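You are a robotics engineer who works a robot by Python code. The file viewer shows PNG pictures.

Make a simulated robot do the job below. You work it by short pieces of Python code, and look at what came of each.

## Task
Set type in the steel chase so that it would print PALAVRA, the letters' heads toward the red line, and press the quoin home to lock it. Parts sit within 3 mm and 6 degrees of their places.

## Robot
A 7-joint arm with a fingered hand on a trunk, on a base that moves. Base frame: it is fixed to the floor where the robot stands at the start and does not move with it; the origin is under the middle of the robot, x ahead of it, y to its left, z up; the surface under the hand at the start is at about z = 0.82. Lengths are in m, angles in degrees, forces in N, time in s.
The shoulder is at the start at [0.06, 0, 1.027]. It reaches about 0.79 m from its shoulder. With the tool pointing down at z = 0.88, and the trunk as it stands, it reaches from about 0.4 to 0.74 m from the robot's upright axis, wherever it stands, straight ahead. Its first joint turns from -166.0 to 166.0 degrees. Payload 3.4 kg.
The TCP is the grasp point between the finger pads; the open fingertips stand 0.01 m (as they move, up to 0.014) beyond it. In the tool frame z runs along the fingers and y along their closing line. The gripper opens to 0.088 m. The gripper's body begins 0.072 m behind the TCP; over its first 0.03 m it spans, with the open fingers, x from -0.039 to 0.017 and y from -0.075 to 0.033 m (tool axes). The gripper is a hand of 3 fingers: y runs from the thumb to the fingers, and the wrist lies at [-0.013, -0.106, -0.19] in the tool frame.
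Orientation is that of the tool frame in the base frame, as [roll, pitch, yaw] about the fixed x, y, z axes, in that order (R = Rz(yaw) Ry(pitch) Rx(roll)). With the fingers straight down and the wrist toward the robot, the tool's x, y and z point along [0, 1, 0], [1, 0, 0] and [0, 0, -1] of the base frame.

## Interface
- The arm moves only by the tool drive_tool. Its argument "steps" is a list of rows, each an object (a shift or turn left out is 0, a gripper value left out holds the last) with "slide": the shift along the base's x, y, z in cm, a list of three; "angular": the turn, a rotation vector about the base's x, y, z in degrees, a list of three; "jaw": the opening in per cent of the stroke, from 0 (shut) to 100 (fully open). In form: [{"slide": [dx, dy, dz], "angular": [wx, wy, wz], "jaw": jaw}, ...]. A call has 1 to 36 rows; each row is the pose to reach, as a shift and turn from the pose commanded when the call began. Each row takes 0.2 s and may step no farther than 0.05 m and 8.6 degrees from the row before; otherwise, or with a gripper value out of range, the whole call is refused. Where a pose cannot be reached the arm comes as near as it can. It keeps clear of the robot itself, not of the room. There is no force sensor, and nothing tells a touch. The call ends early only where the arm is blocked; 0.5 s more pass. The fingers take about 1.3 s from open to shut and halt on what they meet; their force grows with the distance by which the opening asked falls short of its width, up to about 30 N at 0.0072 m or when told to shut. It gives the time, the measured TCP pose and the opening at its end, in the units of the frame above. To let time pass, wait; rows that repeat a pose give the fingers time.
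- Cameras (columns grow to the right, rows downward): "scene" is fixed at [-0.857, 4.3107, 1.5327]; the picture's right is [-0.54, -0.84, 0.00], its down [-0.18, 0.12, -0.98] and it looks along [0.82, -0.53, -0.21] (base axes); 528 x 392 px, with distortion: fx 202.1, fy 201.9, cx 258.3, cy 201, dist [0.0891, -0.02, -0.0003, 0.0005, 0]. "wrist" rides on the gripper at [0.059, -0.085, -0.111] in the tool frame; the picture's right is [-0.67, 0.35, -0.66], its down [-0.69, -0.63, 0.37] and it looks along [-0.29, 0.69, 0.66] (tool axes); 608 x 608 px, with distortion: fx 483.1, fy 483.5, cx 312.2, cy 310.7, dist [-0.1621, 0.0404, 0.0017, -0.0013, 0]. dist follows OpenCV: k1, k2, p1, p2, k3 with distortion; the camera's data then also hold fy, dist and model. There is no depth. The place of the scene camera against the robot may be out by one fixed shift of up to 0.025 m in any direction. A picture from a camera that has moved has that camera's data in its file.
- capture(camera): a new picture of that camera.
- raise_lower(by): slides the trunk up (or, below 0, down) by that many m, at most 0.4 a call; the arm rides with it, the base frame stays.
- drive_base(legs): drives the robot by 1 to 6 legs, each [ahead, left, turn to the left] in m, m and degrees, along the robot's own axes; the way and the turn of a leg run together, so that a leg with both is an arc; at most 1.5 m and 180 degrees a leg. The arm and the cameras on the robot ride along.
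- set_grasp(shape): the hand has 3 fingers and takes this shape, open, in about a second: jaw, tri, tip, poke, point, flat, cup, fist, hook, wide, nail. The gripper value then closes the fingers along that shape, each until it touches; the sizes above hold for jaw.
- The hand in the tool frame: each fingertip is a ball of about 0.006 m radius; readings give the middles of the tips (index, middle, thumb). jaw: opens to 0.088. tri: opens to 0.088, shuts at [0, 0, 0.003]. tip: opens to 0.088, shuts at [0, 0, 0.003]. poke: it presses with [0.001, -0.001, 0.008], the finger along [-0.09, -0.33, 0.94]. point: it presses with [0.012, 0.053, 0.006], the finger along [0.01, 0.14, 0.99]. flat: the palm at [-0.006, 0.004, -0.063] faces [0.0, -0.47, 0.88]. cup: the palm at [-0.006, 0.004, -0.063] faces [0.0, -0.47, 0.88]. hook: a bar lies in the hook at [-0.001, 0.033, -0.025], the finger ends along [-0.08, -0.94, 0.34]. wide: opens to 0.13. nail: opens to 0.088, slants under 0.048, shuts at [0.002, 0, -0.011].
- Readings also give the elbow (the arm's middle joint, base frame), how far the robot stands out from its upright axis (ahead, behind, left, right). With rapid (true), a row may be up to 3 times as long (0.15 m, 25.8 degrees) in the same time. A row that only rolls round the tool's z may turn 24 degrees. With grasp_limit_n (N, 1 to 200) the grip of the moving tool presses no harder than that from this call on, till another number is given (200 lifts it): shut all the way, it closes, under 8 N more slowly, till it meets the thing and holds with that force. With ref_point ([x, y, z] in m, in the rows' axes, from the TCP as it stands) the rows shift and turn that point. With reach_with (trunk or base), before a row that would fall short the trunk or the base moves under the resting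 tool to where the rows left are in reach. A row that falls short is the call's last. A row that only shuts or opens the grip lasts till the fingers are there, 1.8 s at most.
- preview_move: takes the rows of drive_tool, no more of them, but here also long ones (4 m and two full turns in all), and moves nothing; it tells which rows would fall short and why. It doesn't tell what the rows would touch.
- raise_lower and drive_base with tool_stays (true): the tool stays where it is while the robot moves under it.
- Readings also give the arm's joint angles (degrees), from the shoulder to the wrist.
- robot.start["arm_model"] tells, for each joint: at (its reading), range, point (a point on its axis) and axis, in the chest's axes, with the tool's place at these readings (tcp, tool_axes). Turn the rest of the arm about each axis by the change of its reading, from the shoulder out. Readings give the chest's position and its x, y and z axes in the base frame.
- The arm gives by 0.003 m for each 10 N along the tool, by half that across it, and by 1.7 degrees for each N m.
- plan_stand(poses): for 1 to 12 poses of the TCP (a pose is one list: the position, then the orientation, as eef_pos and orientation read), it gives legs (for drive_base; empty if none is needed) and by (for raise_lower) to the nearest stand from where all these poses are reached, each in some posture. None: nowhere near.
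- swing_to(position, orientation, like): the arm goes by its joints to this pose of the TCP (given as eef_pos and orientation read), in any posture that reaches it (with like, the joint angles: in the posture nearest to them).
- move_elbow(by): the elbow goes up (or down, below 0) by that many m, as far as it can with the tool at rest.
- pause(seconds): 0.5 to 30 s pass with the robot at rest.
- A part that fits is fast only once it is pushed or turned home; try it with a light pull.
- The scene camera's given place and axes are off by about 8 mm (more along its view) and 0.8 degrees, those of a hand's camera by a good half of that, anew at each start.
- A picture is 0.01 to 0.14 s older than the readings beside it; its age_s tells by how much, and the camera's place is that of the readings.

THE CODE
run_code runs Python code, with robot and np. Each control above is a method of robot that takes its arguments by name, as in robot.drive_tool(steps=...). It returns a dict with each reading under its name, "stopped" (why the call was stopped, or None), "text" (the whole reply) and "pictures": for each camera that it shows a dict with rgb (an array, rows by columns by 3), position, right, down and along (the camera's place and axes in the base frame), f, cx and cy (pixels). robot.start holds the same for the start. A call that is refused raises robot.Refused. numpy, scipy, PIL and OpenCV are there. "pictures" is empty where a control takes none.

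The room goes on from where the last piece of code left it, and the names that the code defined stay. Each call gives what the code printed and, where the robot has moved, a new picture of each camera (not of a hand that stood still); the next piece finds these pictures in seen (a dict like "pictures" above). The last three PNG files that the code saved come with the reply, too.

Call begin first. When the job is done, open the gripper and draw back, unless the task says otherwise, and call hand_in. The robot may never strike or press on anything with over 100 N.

Request:
begin()

```text
The code runs in /workdir/runs/start0.
time: 0.0
eef_pos: [0.3723, -0.114, 1.1455]
orientation: [-179.9, 0.0, 90.0]
grip_width: 0.0876
shape: jaw
fingertips: [[0.0048, 0.0494, 0.0013], [-0.0093, 0.0497, 0.0033], [-0.0002, -0.0498, 0.0006]]
joint angles: [-17.6, -28.3, -32.7, 108.2, -5.6, 60.1, -15.5]
elbow: [-0.0295, -0.0476, 1.2654]
trunk travel left (down, up): [-0.5, 0.09]
robot x, y, heading: [-0.0032, -0.0027, 0.1]
stands out: [0.436, 0.245, 0.238, 0.236]
chest position: [-0.001, -0.0005, 1.0264]
chest axes: [[1.0, 0.0, 0.0008], [0.0, 1.0, -0.0003], [-0.0008, 0.0003, 1.0]]
at 0 s; pictures: scene, wrist
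```

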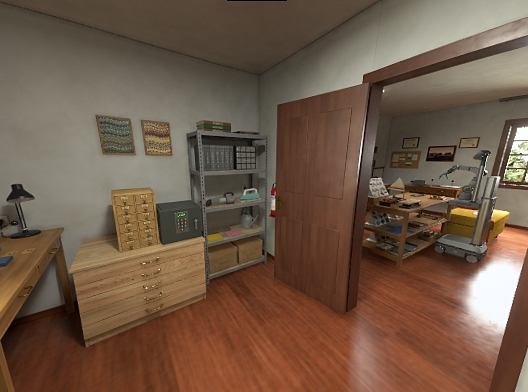

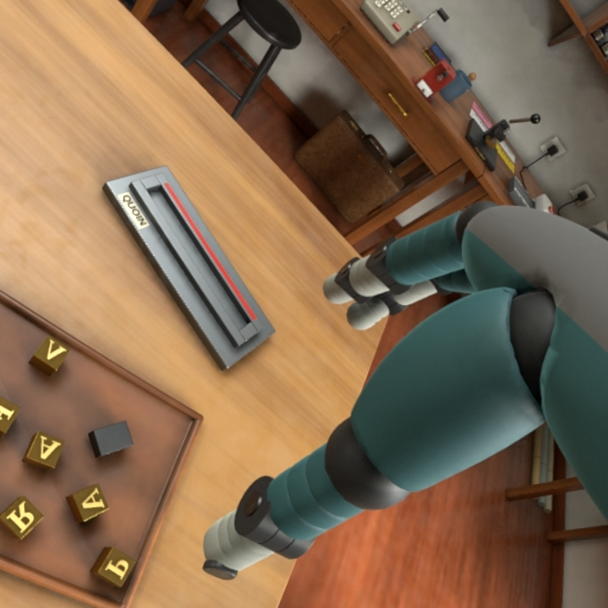

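```python
import numpy as np, cv2, json
from PIL import Image
s=robot.start
for k,v in s.items():
    if k!='pictures': print(k, v)
for c,p in s['pictures'].items():
    print(c, {k:(v if k!='rgb' else v.shape) for k,v in p.items()})
Image.fromarray(s['pictures']['wrist']['rgb']).resize((1216,1216),Image.LANCZOS).save('w0.png')
Image.fromarray(s['pictures']['scene']['rgb'][120:290,350:528]).resize((1068,1020),Image.LANCZOS).save('s0.png')
```

```text
stopped None
text time: 0.0
eef_pos: [0.3723, -0.114, 1.1455]
orientation: [-179.9, 0.0, 90.0]
grip_width: 0.0876
shape: jaw
fingertips: [[0.0048, 0.0494, 0.0013], [-0.0093, 0.0497, 0.0033], [-0.0002, -0.0498, 0.0006]]
joint angles: [-17.6, -28.3, -32.7, 108.2, -5.6, 60.1, -15.5]
elbow: [-0.0295, -0.0476, 1.2654]
trunk travel left (down, up): [-0.5, 0.09]
robot x, y, heading: [-0.0032, -0.0027, 0.1]
stands out: [0.436, 0.245, 0.238, 0.236]
chest position: [-0.001, -0.0005, 1.0264]
chest axes: [[1.0, 0.0, 0.0008], [0.0, 1.0, -0.0003], [-0.0008, 0.0003, 1.0]]
time 0.0
eef_pos [0.3723, -0.114, 1.1455]
orientation [-179.9, 0.0, 90.0]
grip_width 0.0876
shape jaw
fingertips [[0.0048, 0.0494, 0.0013], [-0.0093, 0.0497, 0.0033], [-0.0002, -0.0498, 0.0006]]
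joint angles [-17.6, -28.3, -32.7, 108.2, -5.6, 60.1, -15.5]
elbow [-0.0295, -0.0476, 1.2654]
trunk travel left (down, up) [-0.5, 0.09]
robot x, y, heading [-0.0032, -0.0027, 0.1]
stands out [0.436, 0.245, 0.238, 0.236]
chest position [-0.001, -0.0005, 1.0264]
chest axes [[1.0, 0.0, 0.0008], [0.0, 1.0, -0.0003], [-0.0008, 0.0003, 1.0]]
arm_model {'at': [-17.63, -28.31, -32.74, 108.17, -5.63, 60.1, -15.51], 'range': [[-164.0, 164.0], [-84.0, 118.0], [-147.0, 147.0], [2.0, 147.0], [-164.0, 164.0], [-115.0, 115.0], [-172.0, 172.0]], 'point': [[0.0607, -0.0003, -0.1532], [0.0608, -0.0003, 0.0003], [0.0255, -0.0116, 0.0691], [-0.0269, -0.0478, 0.2433], [0.0638, -0.0786, 0.2865], [0.2681, -0.1275, 0.3084], [0.3102, -0.1275, 0.2525]], 'axis': [[-0.0008, 0.0003, -1.0], [-0.3029, 0.953, 0.0005], [-0.4513, -0.1439, 0.8807], [0.1991, 0.9458, 0.2566], [0.9672, -0.2318, 0.1037], [0.2136, 0.9636, 0.161], [0.6012, 0.0003, -0.7991]], 'slides': [False, False, False, False, False, False, False], 'tcp': [0.3739, -0.1148, 0.1185], 'tool_axes': [[-0.0001, 1.0, 0.0003], [1.0, 0.0001, -0.0008], [-0.0008, 0.0003, -1.0]]}
scene {'position': array([-0.857 ,  4.3107,  1.5327]), 'right': array([-0.5448, -0.8386,  0.    ]), 'down': array([-0.1801,  0.117 , -0.9767]), 'along': array([ 0.819 , -0.5321, -0.2147]), 'f': 202.1, 'cx': 258.3, 'cy': 201.0, 'fy': 201.9, 'dist': array([ 0.0891, -0.02  , -0.0003,  0.0005,  0.    ]), 'model': 'radial', 'age_s': 0.121, 'rgb': (392, 528, 3)}
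wrist {'position': array([ 0.2883, -0.0548,  1.2559]), 'right': array([ 0.346 , -0.6695,  0.6575]), 'down': array([-0.6293, -0.6853, -0.3666]), 'along': array([ 0.6959, -0.2868, -0.6584]), 'f': 483.1, 'cx': 312.2, 'cy': 310.7, 'fy': 483.5, 'dist': array([-0.1621,  0.0404,  0.0017, -0.0013,  0.    ]), 'model': 'radial', 'age_s': 0.121, 'rgb': (608, 608, 3)}
at 0 s; pictures: w0.png, s0.png
```

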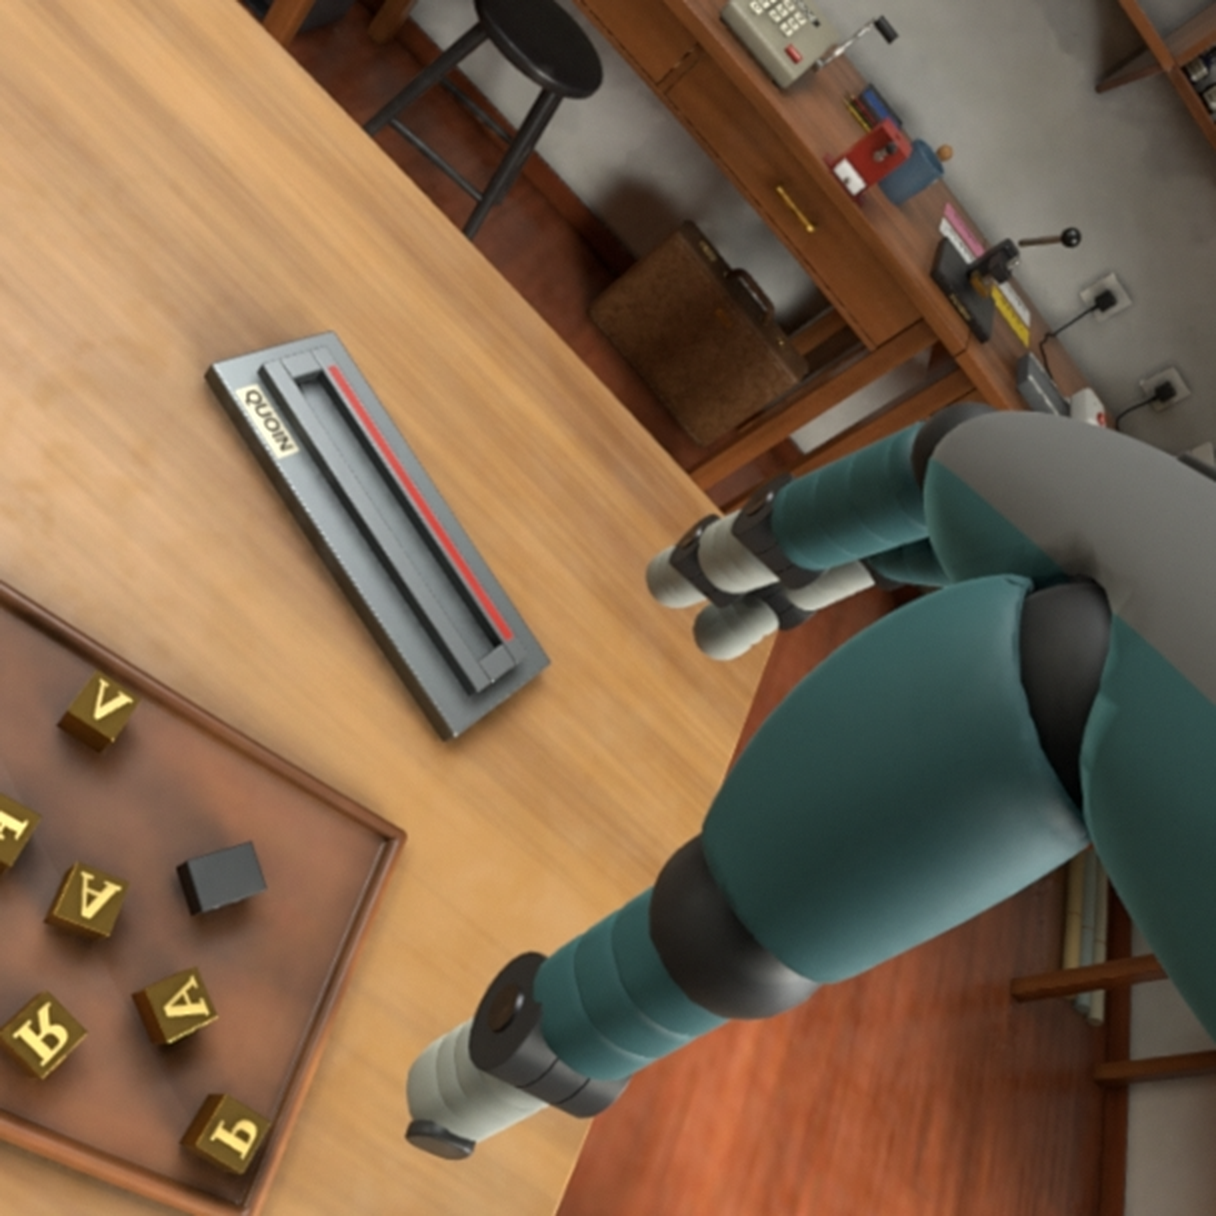

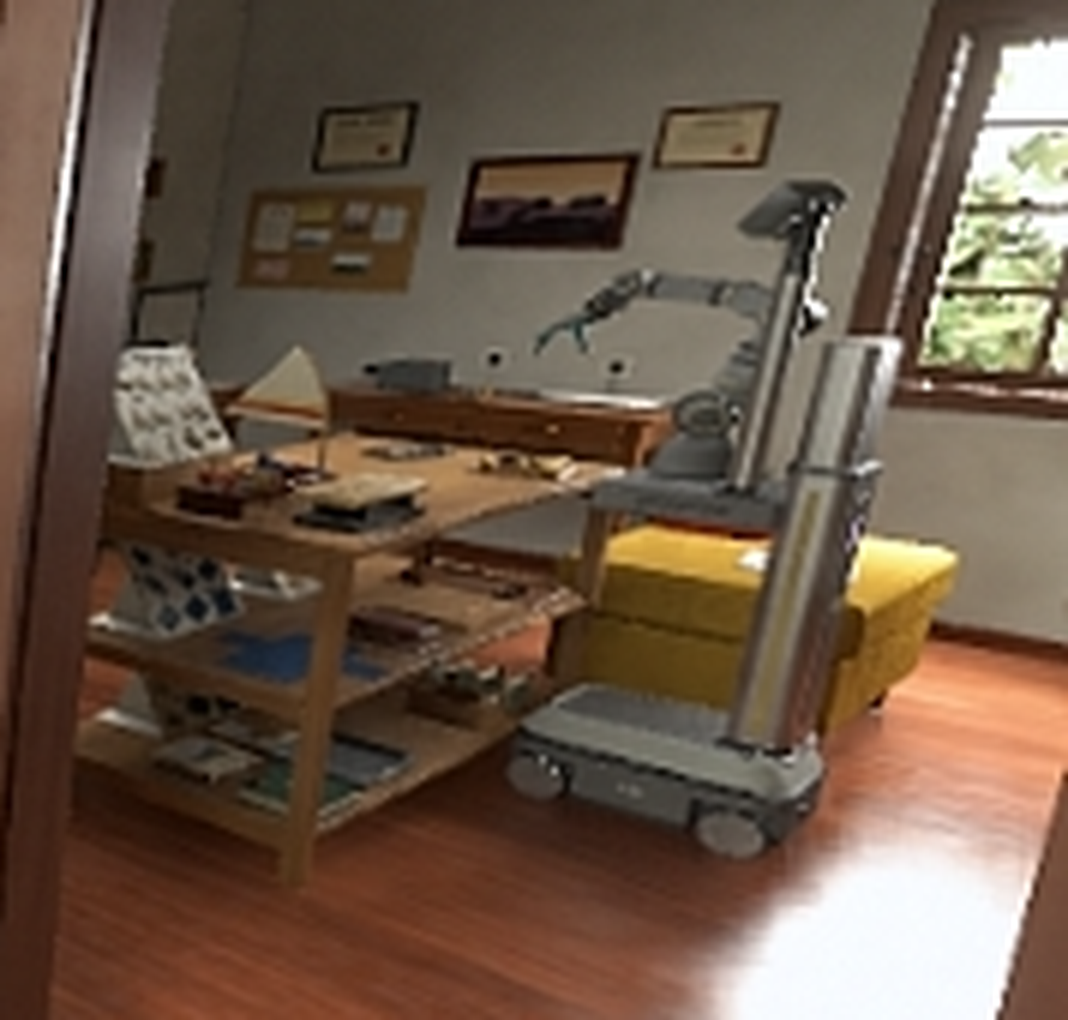

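```python
from scipy.spatial.transform import Rotation as Rot
from PIL import ImageDraw
def Kd(p): return np.array([[p['f'],0,p['cx']],[0,p['fy'],p['cy']],[0,0,1.]]), np.array(p['dist'],float)
def Rc(p):
    R=np.array([p['right'],p['down'],p['along']],float)
    u,s_,vt=np.linalg.svd(R); return u@vt
def proj(p,X):
    X=np.atleast_2d(X).astype(float); c=(X-p['position'])@Rc(p).T
    x=c[:,0]/c[:,2]; y=c[:,1]/c[:,2]; k1,k2,p1,p2,k3=p['dist']; r2=x*x+y*y
    f=1+k1*r2+k2*r2*r2+k3*r2**3
    xd=x*f+2*p1*x*y+p2*(r2+2*x*x); yd=y*f+p1*(r2+2*y*y)+2*p2*x*y
    uv=np.stack([p['f']*xd+p['cx'],p['fy']*yd+p['cy']],1)
    uv[(c[:,2]<=0)|(r2>1.6)]=-1e4
    return uv
def rays(p,uv):
    K,d=Kd(p); uv=np.atleast_2d(uv).astype(float)
    n=cv2.undistortPointsIter(uv.reshape(-1,1,2),K,d,None,None,(3,50,1e-9)).reshape(-1,2)
    r=np.c_[n,np.ones(len(n))]@Rc(p); return r/np.linalg.norm(r,axis=1)[:,None]
def back(p,uv,z):
    r=rays(p,uv); t=(z-p['position'][2])/r[:,2]; return p['position']+r*t[:,None]
def ortho(p,xr,yr,z,res=0.0005,grid=0.05):
    # up = +x, left=+y
    xs=np.arange(xr[1],xr[0],-res); ys=np.arange(yr[1],yr[0],-res)
    X,Y=np.meshgrid(xs,ys,indexing='ij')
    uv=proj(p,np.c_[X.ravel(),Y.ravel(),np.full(X.size,z)]).reshape(X.shape+(2,)).astype(np.float32)
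    im=cv2.remap(p['rgb'],uv[...,0],uv[...,1],cv2.INTER_CUBIC)
    if grid:
        im=im.copy()
        for gx in np.arange(np.ceil(xr[0]/grid)*grid,xr[1],grid):
            r=int(round((xr[1]-gx)/res)); cv2.line(im,(0,r),(12,r),(0,255,255),1); cv2.putText(im,'%.3f'%gx,(14,r+4),0,0.4,(0,255,255),1)
            for gy in np.arange(np.ceil(yr[0]/grid)*grid,yr[1],grid):
                c=int(round((yr[1]-gy)/res)); cv2.drawMarker(im,(c,r),(0,255,255),cv2.MARKER_CROSS,6,1)
        for gy in np.arange(np.ceil(yr[0]/grid)*grid,yr[1],grid):
            c=int(round((yr[1]-gy)/res)); cv2.line(im,(c,0),(c,12),(0,255,255),1); cv2.putText(im,'%.3f'%gy,(c-18,24),0,0.4,(0,255,255),1)
    return im
def save(im,n): Image.fromarray(im).save(n)
p0=robot.start['pictures']['wrist']
save(ortho(p0,(0.25,0.8),(-0.35,0.25),0.83),'o0.png')
```

```text
at 0 s; pictures: o0.png
```

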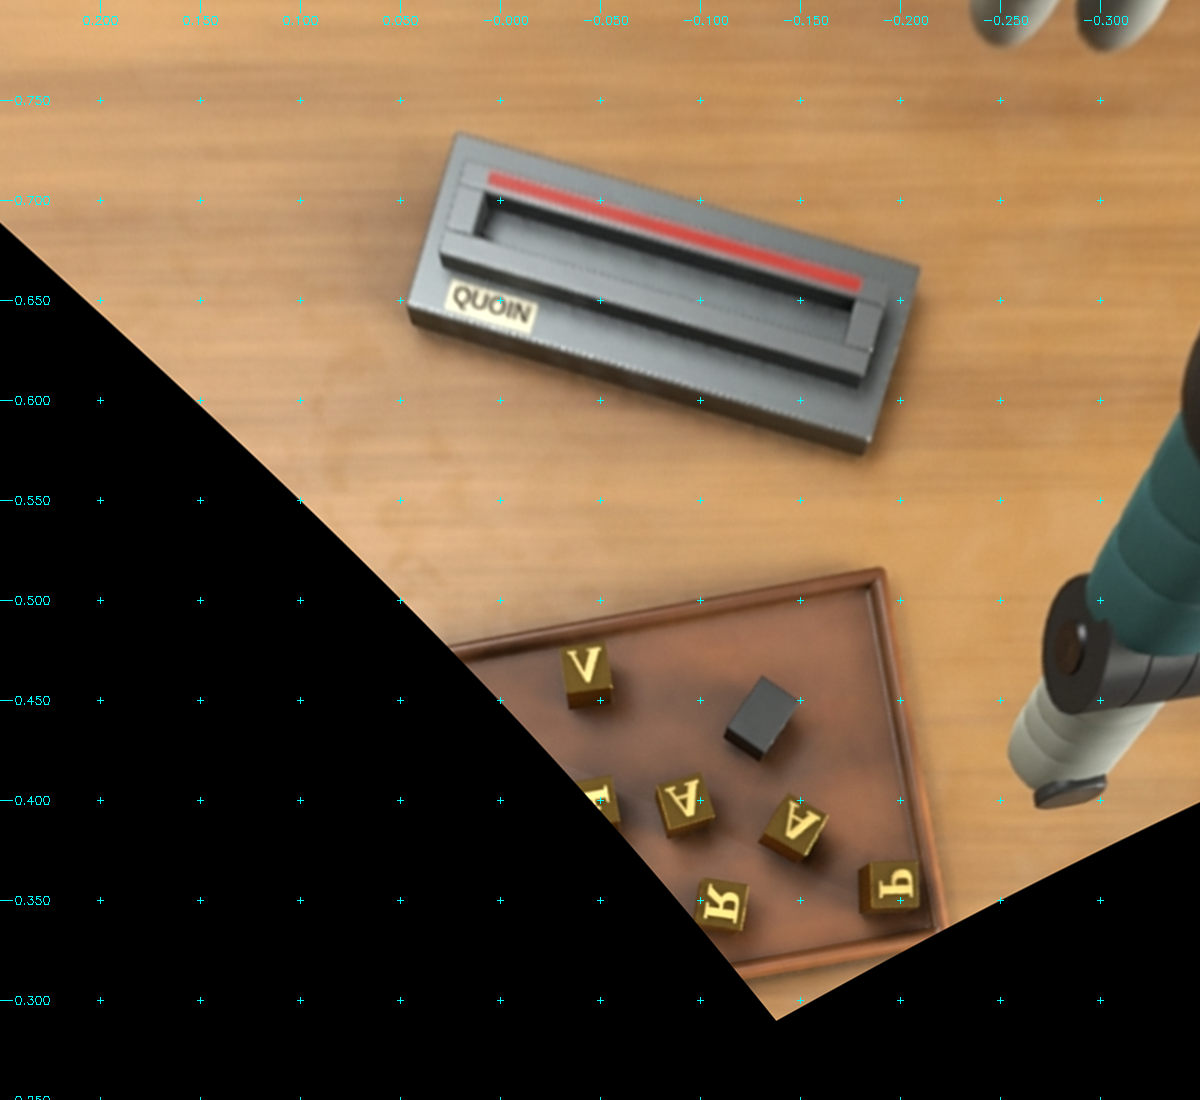

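```python
class S: pass
st=S(); st.r=robot.start
def Rof(o): return Rot.from_euler('xyz',o,degrees=True)
st.pos=np.array(robot.start['eef_pos'],float); st.R=Rof(robot.start['orientation'])
R0=Rot.from_matrix(np.array([[0,1,0],[1,0,0],[0,0,-1.]]))
def Rt(yaw=0,pitch=0,roll=0):
    return Rot.from_euler('z',yaw,degrees=True)*Rot.from_euler('y',pitch,degrees=True)*Rot.from_euler('x',roll,degrees=True)*R0
def sync(r):
    st.r=r; st.pos=np.array(r['eef_pos'],float); st.R=Rof(r['orientation'])
def rep(r):
    print('t',r['time'],'pos',r['eef_pos'],'ori',r['orientation'],'w',r['grip_width'],'stopped',r['stopped'],'q',r['joint angles'])
def mkrows(wps,step=0.03,astep=7):
    rows=[]; p=st.pos.copy(); R=st.R
    for wp in wps:
        P=np.array(wp[0],float) if wp[0] is not None else p; RR=wp[1] if len(wp)>1 and wp[1] is not None else R
        jaw=wp[2] if len(wp)>2 else None; stp=wp[3] if len(wp)>3 else step
        dr=(RR*R.inv()).as_rotvec()
        n=max(1,int(np.ceil(np.linalg.norm(P-p)/stp-1e-6)),int(np.ceil(np.degrees(np.linalg.norm(dr))/astep-1e-6)))
        for i in range(1,n+1):
            pi=p+(P-p)*i/n; Ri=Rot.from_rotvec(dr*i/n)*R
            row={'slide':((pi-st.pos)*100).tolist(),'angular':np.degrees((Ri*st.R.inv()).as_rotvec()).tolist()}
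            if jaw is not None: row['jaw']=float(jaw)
            rows.append(row)
        p=P; R=RR
    return rows,p,R
def path(wps,step=0.03,astep=7,quiet=False,**kw):
    rows,p,R=mkrows(wps,step,astep)
    assert len(rows)<=36,len(rows)
    r=robot.drive_tool(steps=rows,**kw); st.r=r
    err=np.array(r['eef_pos'])-p; aerr=np.degrees((Rof(r['orientation'])*R.inv()).as_rotvec())
    if r['stopped']:
        print('STOPPED',r['text']); sync(r)
    else: st.pos=p; st.R=R
    if not quiet: rep(r); print('   err mm',np.round(err*1000,1),'deg',np.round(aerr,2))
    return r
def go(P=None,R=None,jaw=None,**kw): return path([(P,R,jaw)],**kw)
def prev(wps):
    rows,p,R=mkrows(wps,0.2,45); r=robot.preview_move(steps=rows); print(r['text']); return r
views=[]
def cap(tag=''):
    r=robot.capture(camera='wrist'); p=dict(r['pictures']['wrist']); p['tag']=tag
    p['eef']=np.array(r.get('eef_pos',st.r['eef_pos'])); p['ori']=np.array(r.get('orientation',st.r['orientation'])); views.append(p); return p
prev([([0.42,0.0,1.05],Rt(0,30))])
```

```text
every row is in reach
fingertips at the last pose, as now bent (base frame): [[0.462, 0.005, 1.024], [0.463, -0.009, 1.022], [0.377, 0.0, 1.074]]
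at 0 s; pictures: scene, wrist
```

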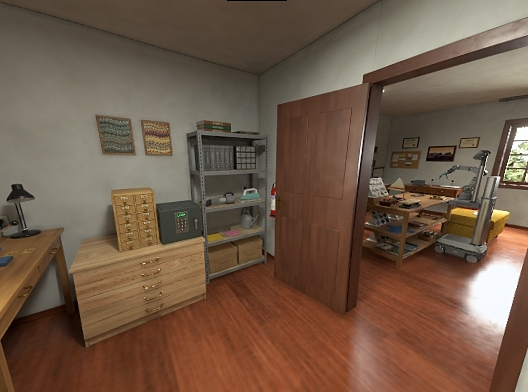

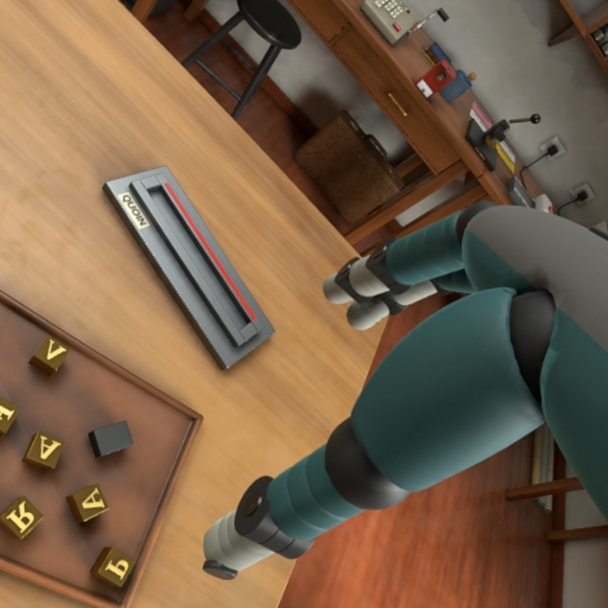

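```python
p0=dict(p0); p0['eef']=np.array(robot.start['eef_pos']); p0['ori']=np.array(robot.start['orientation']); p0['tag']='start'; views.append(p0)
r=go([0.38,-0.12,1.05],Rt(0,35))
p1=cap('tray1'); print({k:v for k,v in p1.items() if k!='rgb'})
save(ortho(p1,(0.2,0.75),(-0.35,0.25),0.84),'o1.png')
```

```text
t 1.8 pos [0.3799, -0.119, 1.049] ori [-145.2, -0.2, 90.0] w 0.0877 stopped None q [-18.7, 6.0, -42.7, 95.1, 5.2, 78.5, -24.8]
   err mm [-0.1  1.  -1. ] deg [ 0.2 -0.2 -0. ]
{'position': array([ 0.3725, -0.0605,  1.1877]), 'right': array([ 0.6603, -0.6709,  0.3374]), 'down': array([-0.7255, -0.6861,  0.0557]), 'along': array([ 0.1941, -0.2815, -0.9397]), 'f': 483.1, 'cx': 312.2, 'cy': 310.7, 'fy': 483.5, 'dist': array([-0.1621,  0.0404,  0.0017, -0.0013,  0.    ]), 'model': 'radial', 'age_s': 0.129, 'tag': 'tray1', 'eef': array([ 0.3799, -0.119 ,  1.049 ]), 'ori': array([-145.2,   -0.2,   90. ])}
at 2 s; pictures: scene, wrist, o1.png
```

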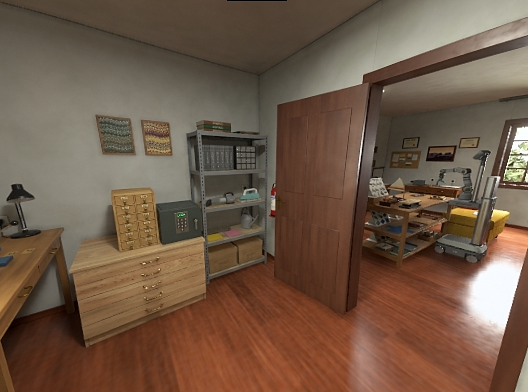

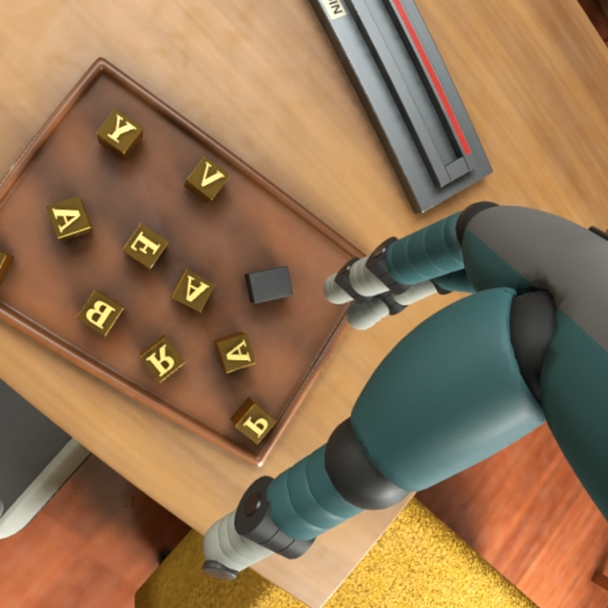

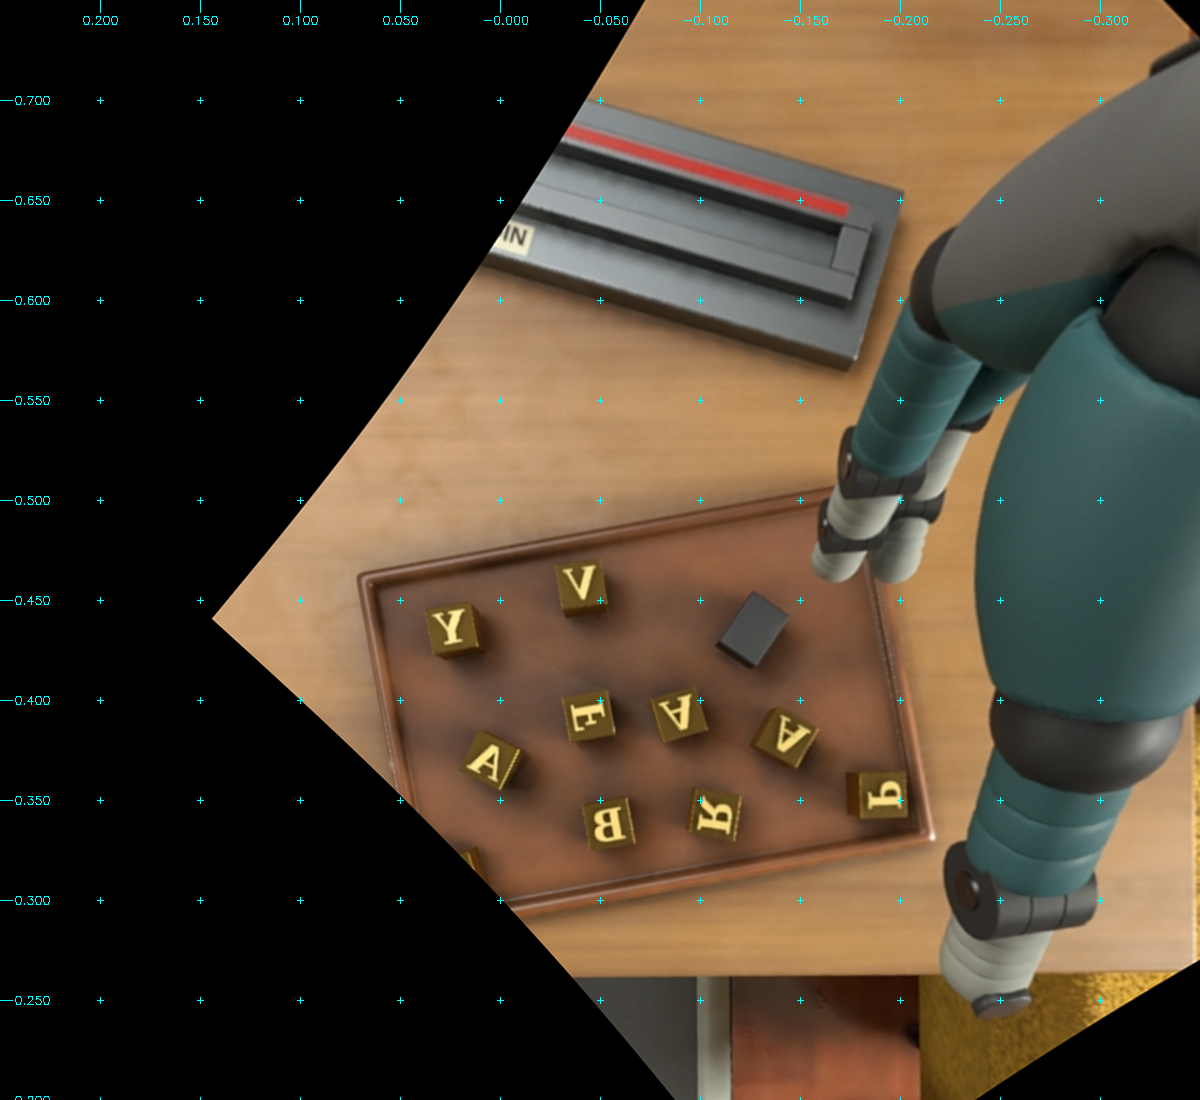

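```python
r=go([0.34,-0.06,0.98],Rt(0,35)); p2=cap('tray2')
save(np.array(Image.fromarray(p2['rgb']).resize((1216,1216),Image.LANCZOS)),'a.png')
save(ortho(p2,(0.27,0.53),(-0.23,0.09),0.845,0.00025),'b.png')
r=go([0.60,-0.12,0.98],Rt(0,35)); p3=cap('chase1')
save(np.array(Image.fromarray(p3['rgb']).resize((1216,1216),Image.LANCZOS)),'c.png')
```

```text
t 3.4 pos [0.3416, -0.0577, 0.9779] ori [-145.3, -0.2, 90.1] w 0.0877 stopped None q [-24.3, -5.7, -36.2, 118.4, -3.0, 64.0, -10.6]
   err mm [ 1.6  2.3 -2.1] deg [ 0.2 -0.3  0.1]
t 6.0 pos [0.5726, -0.1142, 0.9802] ori [-145.1, 0.0, 90.1] w 0.0877 stopped None q [10.1, 66.5, -26.1, 12.8, 25.1, 99.8, -15.8]
   err mm [-27.4   5.8   0.2] deg [ 0.  -0.1  0.1]
at 6 s; pictures: scene, wrist, a.png, b.png, c.png
```

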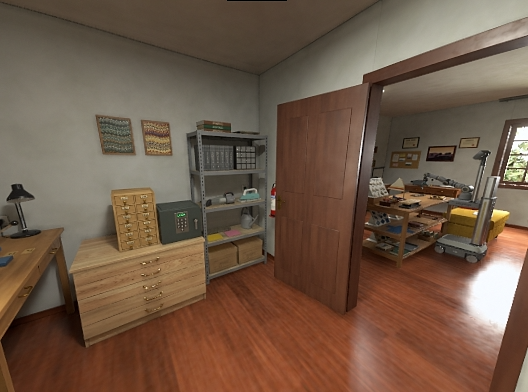

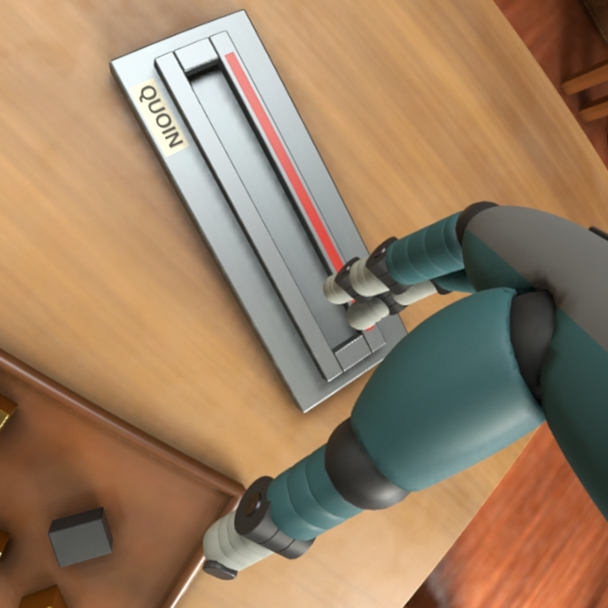

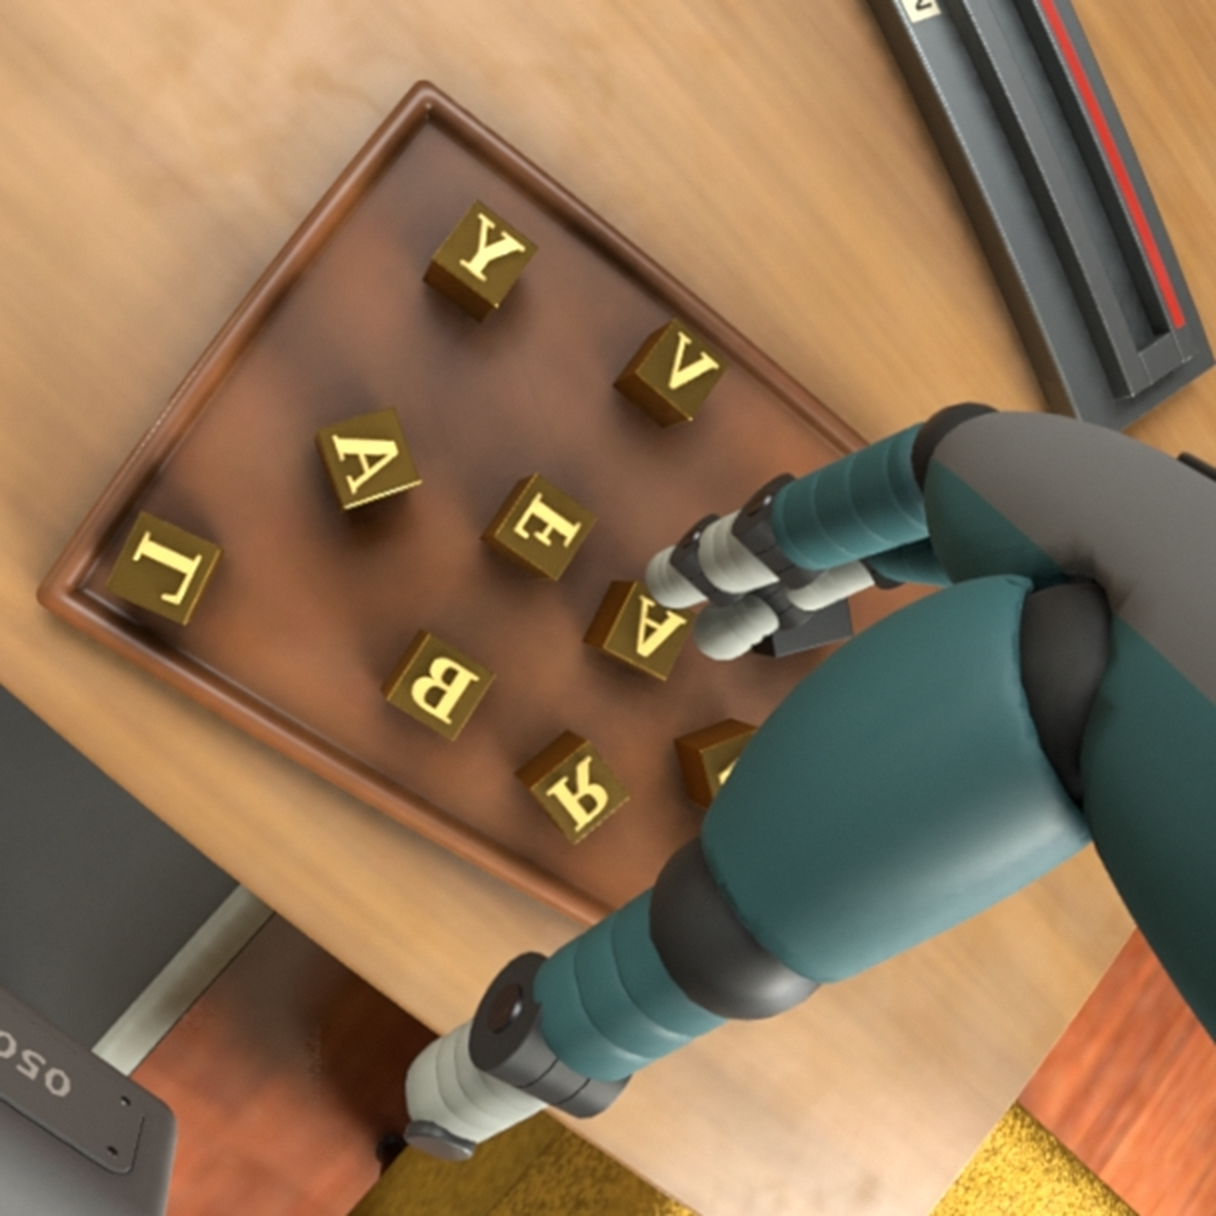

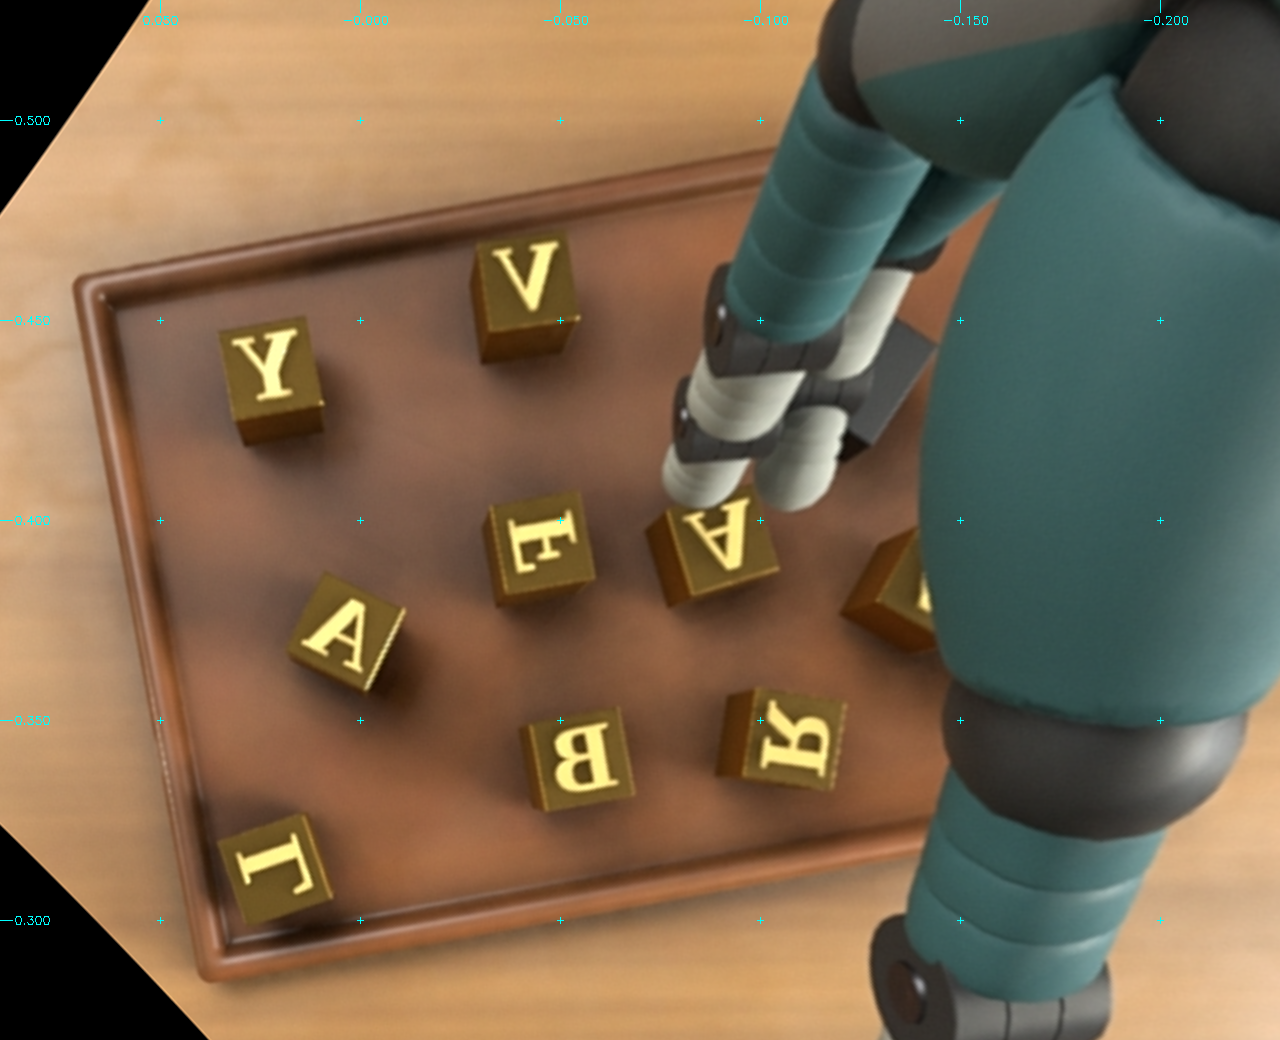

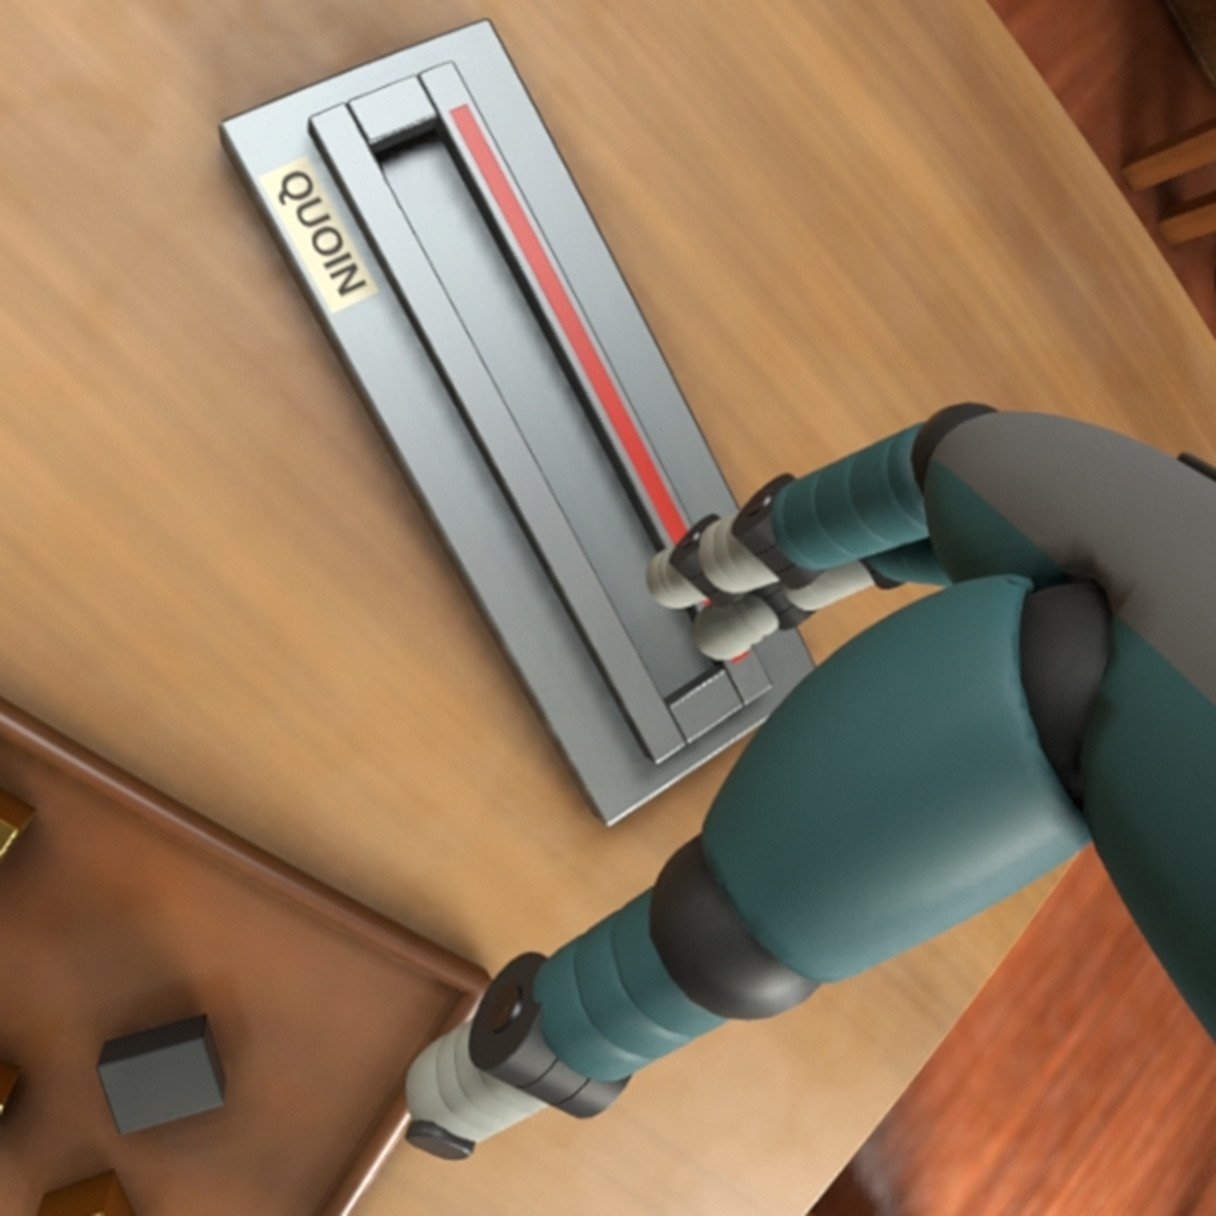

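```python
print(r['text']); print(r.keys())
sync(r)
r=go([0.55,-0.12,0.98],Rt(0,15)); print(r['text'])
p4=cap('chase2')
r=go(st.pos,st.R)
r=go(st.pos,st.R)
save(np.array(Image.fromarray(p4['rgb']).resize((1216,1216),Image.LANCZOS)),'c.png')
```

```text
time: 6.0
eef_pos: [0.5726, -0.1142, 0.9802]
orientation: [-145.1, 0.0, 90.1]
grip_width: 0.0877
shape: jaw
fingertips: [[0.0048, 0.0494, 0.0013], [-0.0093, 0.0497, 0.0033], [-0.0002, -0.0498, 0.0006]]
joint angles: [10.1, 66.5, -26.1, 12.8, 25.1, 99.8, -15.8]
elbow: [0.303, -0.0593, 1.0998]
out of reach, approached as far as the arm can: row 9 (row 9: the arm is stretched; short by 0.027 m and 0.0 degrees)
joints allow a turn about the tool's z of: [10.0, 0.0]
trunk travel left (down, up): [-0.5, 0.09]
robot x, y, heading: [-0.0032, -0.0027, 0.1]
stands out: [0.646, 0.245, 0.238, 0.237]
chest position: [0.0006, 0.0006, 1.0259]
chest axes: [[1.0, 0.0, -0.0002], [0.0, 1.0, -0.0003], [0.0002, 0.0003, 1.0]]
dict_keys(['stopped', 'text', 'time', 'eef_pos', 'orientation', 'grip_width', 'shape', 'fingertips', 'joint angles', 'elbow', 'out of reach, approached as far as the arm can', "joints allow a turn about the tool's z of", 'trunk travel left (down, up)', 'robot x, y, heading', 'stands out', 'chest position', 'chest axes', 'pictures'])
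t 7.4 pos [0.5537, -0.1203, 0.9794] ori [-165.0, 0.1, 90.1] w 0.0877 stopped None q [-5.5, 30.6, -31.8, 78.2, 27.9, 56.4, -31.7]
   err mm [ 3.7 -0.3 -0.6] deg [-0.1 -0.   0.1]
time: 7.4
eef_pos: [0.5537, -0.1203, 0.9794]
orientation: [-165.0, 0.1, 90.1]
grip_width: 0.0877
shape: jaw
fingertips: [[0.0048, 0.0494, 0.0013], [-0.0093, 0.0497, 0.0033], [-0.0002, -0.0498, 0.0006]]
joint angles: [-5.5, 30.6, -31.8, 78.2, 27.9, 56.4, -31.7]
elbow: [0.2192, -0.0029, 1.2355]
joints allow a turn about the tool's z of: [100.0, -60.0]
trunk travel left (down, up): [-0.5, 0.09]
robot x, y, heading: [-0.0032, -0.0027, 0.1]
stands out: [0.623, 0.245, 0.238, 0.237]
chest position: [0.0004, 0.0007, 1.026]
chest axes: [[1.0, 0.0, 0.0], [0.0, 1.0, -0.0004], [0.0, 0.0004, 1.0]]
t 7.8 pos [0.5536, -0.12, 0.9792] ori [-165.0, 0.1, 90.1] w 0.0877 stopped None q [-5.5, 30.6, -31.8, 78.2, 27.8, 56.4, -31.7]
   err mm [ 3.6  0.  -0.8] deg [-0.1 -0.   0.1]
t 8.1 pos [0.5536, -0.1201, 0.9792] ori [-165.0, 0.1, 90.1] w 0.0877 stopped None q [-5.5, 30.6, -31.8, 78.2, 27.8, 56.5, -31.7]
   err mm [ 3.6 -0.1 -0.8] deg [-0.1 -0.   0.1]
at 8 s; pictures: scene, wrist, c.png
```

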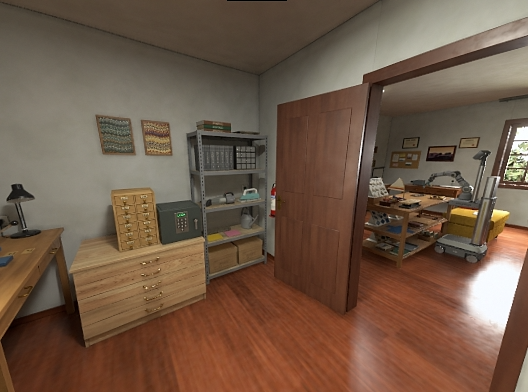

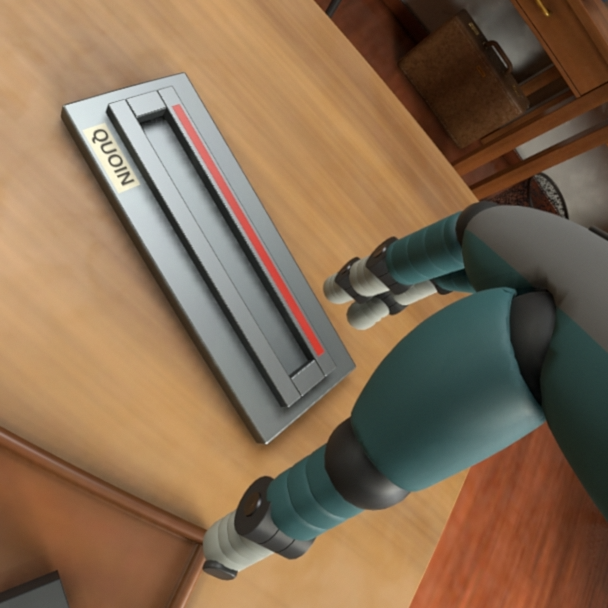

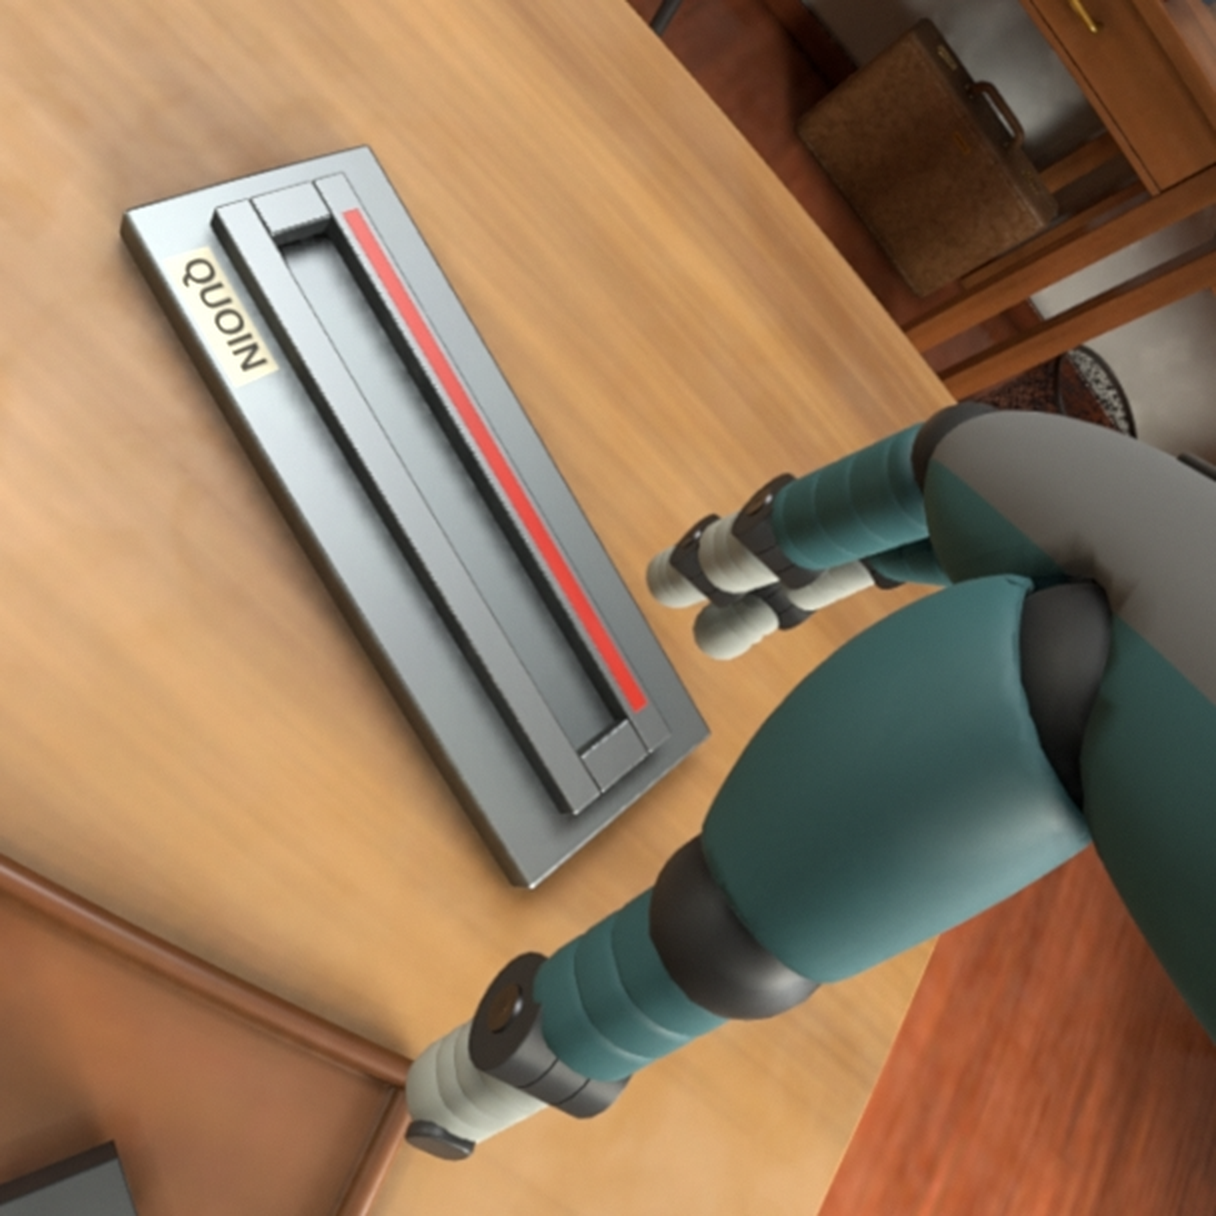

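```python
sync(st.r)
def ori(R): return R.as_euler('xyz',degrees=True).tolist()
for name,P,yaw in [('V',[0.46,-0.04,0.845],7),('A1',[0.372,0.003,0.845],-22),('A2',[0.393,-0.09,0.845],-165),('A3',[0.38,-0.143,0.845],150),('R',[0.345,-0.108,0.845],-95),('P',[0.353,-0.19,0.845],-90),('L',[0.313,0.021,0.845],108),('Q',[0.436,-0.127,0.845],60),('Q',[0.436,-0.127,0.845],-120),('c1',[0.63,-0.16,0.85],-16.5),('c8',[0.68,0,0.85],-16.5),('c8',[0.68,0,0.85],163.5)]:
    r=robot.plan_stand(poses=[P+ori(Rt(yaw))]); print(name,yaw,r['text'].replace('\n',' | '))
for p in views:
    Re=Rof(p['ori']); print(p['tag'],np.round(Re.inv().apply(p['position']-p['eef']),4), np.round(Re.inv().apply(p['along']),4),np.round(Re.inv().apply(p['right']),4))
```

```text
V 7 legs: [] | by: 0.0
A1 -22 legs: [] | by: -0.1
A2 -165 legs: [] | by: 0.0
A3 150 legs: [] | by: 0.0
R -95 legs: [] | by: 0.0
P -90 legs: [] | by: 0.0
L 108 legs: [] | by: 0.0
Q 60 legs: [] | by: 0.0
Q -120 legs: [] | by: 0.0
c1 -16.5 legs: [[0.0, -0.075, 0.0]] | by: 0.0
c8 -16.5 legs: [] | by: 0.0
c8 163.5 legs: [[1.2, 0.075, 0.0]] | by: 0.0
start [ 0.0592 -0.0842 -0.1103] [-0.2868  0.697   0.6572] [-0.6695  0.3449 -0.6581]
tray1 [ 0.059  -0.0851 -0.1095] [-0.2848  0.6951  0.66  ] [-0.6697  0.3483 -0.6558]
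tray2 [ 0.0575 -0.0852 -0.1106] [-0.2863  0.6952  0.6595] [-0.6699  0.3469 -0.6565]
chase1 [ 0.0592 -0.0848 -0.1103] [-0.2835  0.6949  0.6607] [-0.6714  0.3481 -0.6542]
chase2 [ 0.0586 -0.0852 -0.1104] [-0.2827  0.6956  0.6605] [-0.671   0.3485 -0.6544]
at 8 s; pictures: scene, wrist
```

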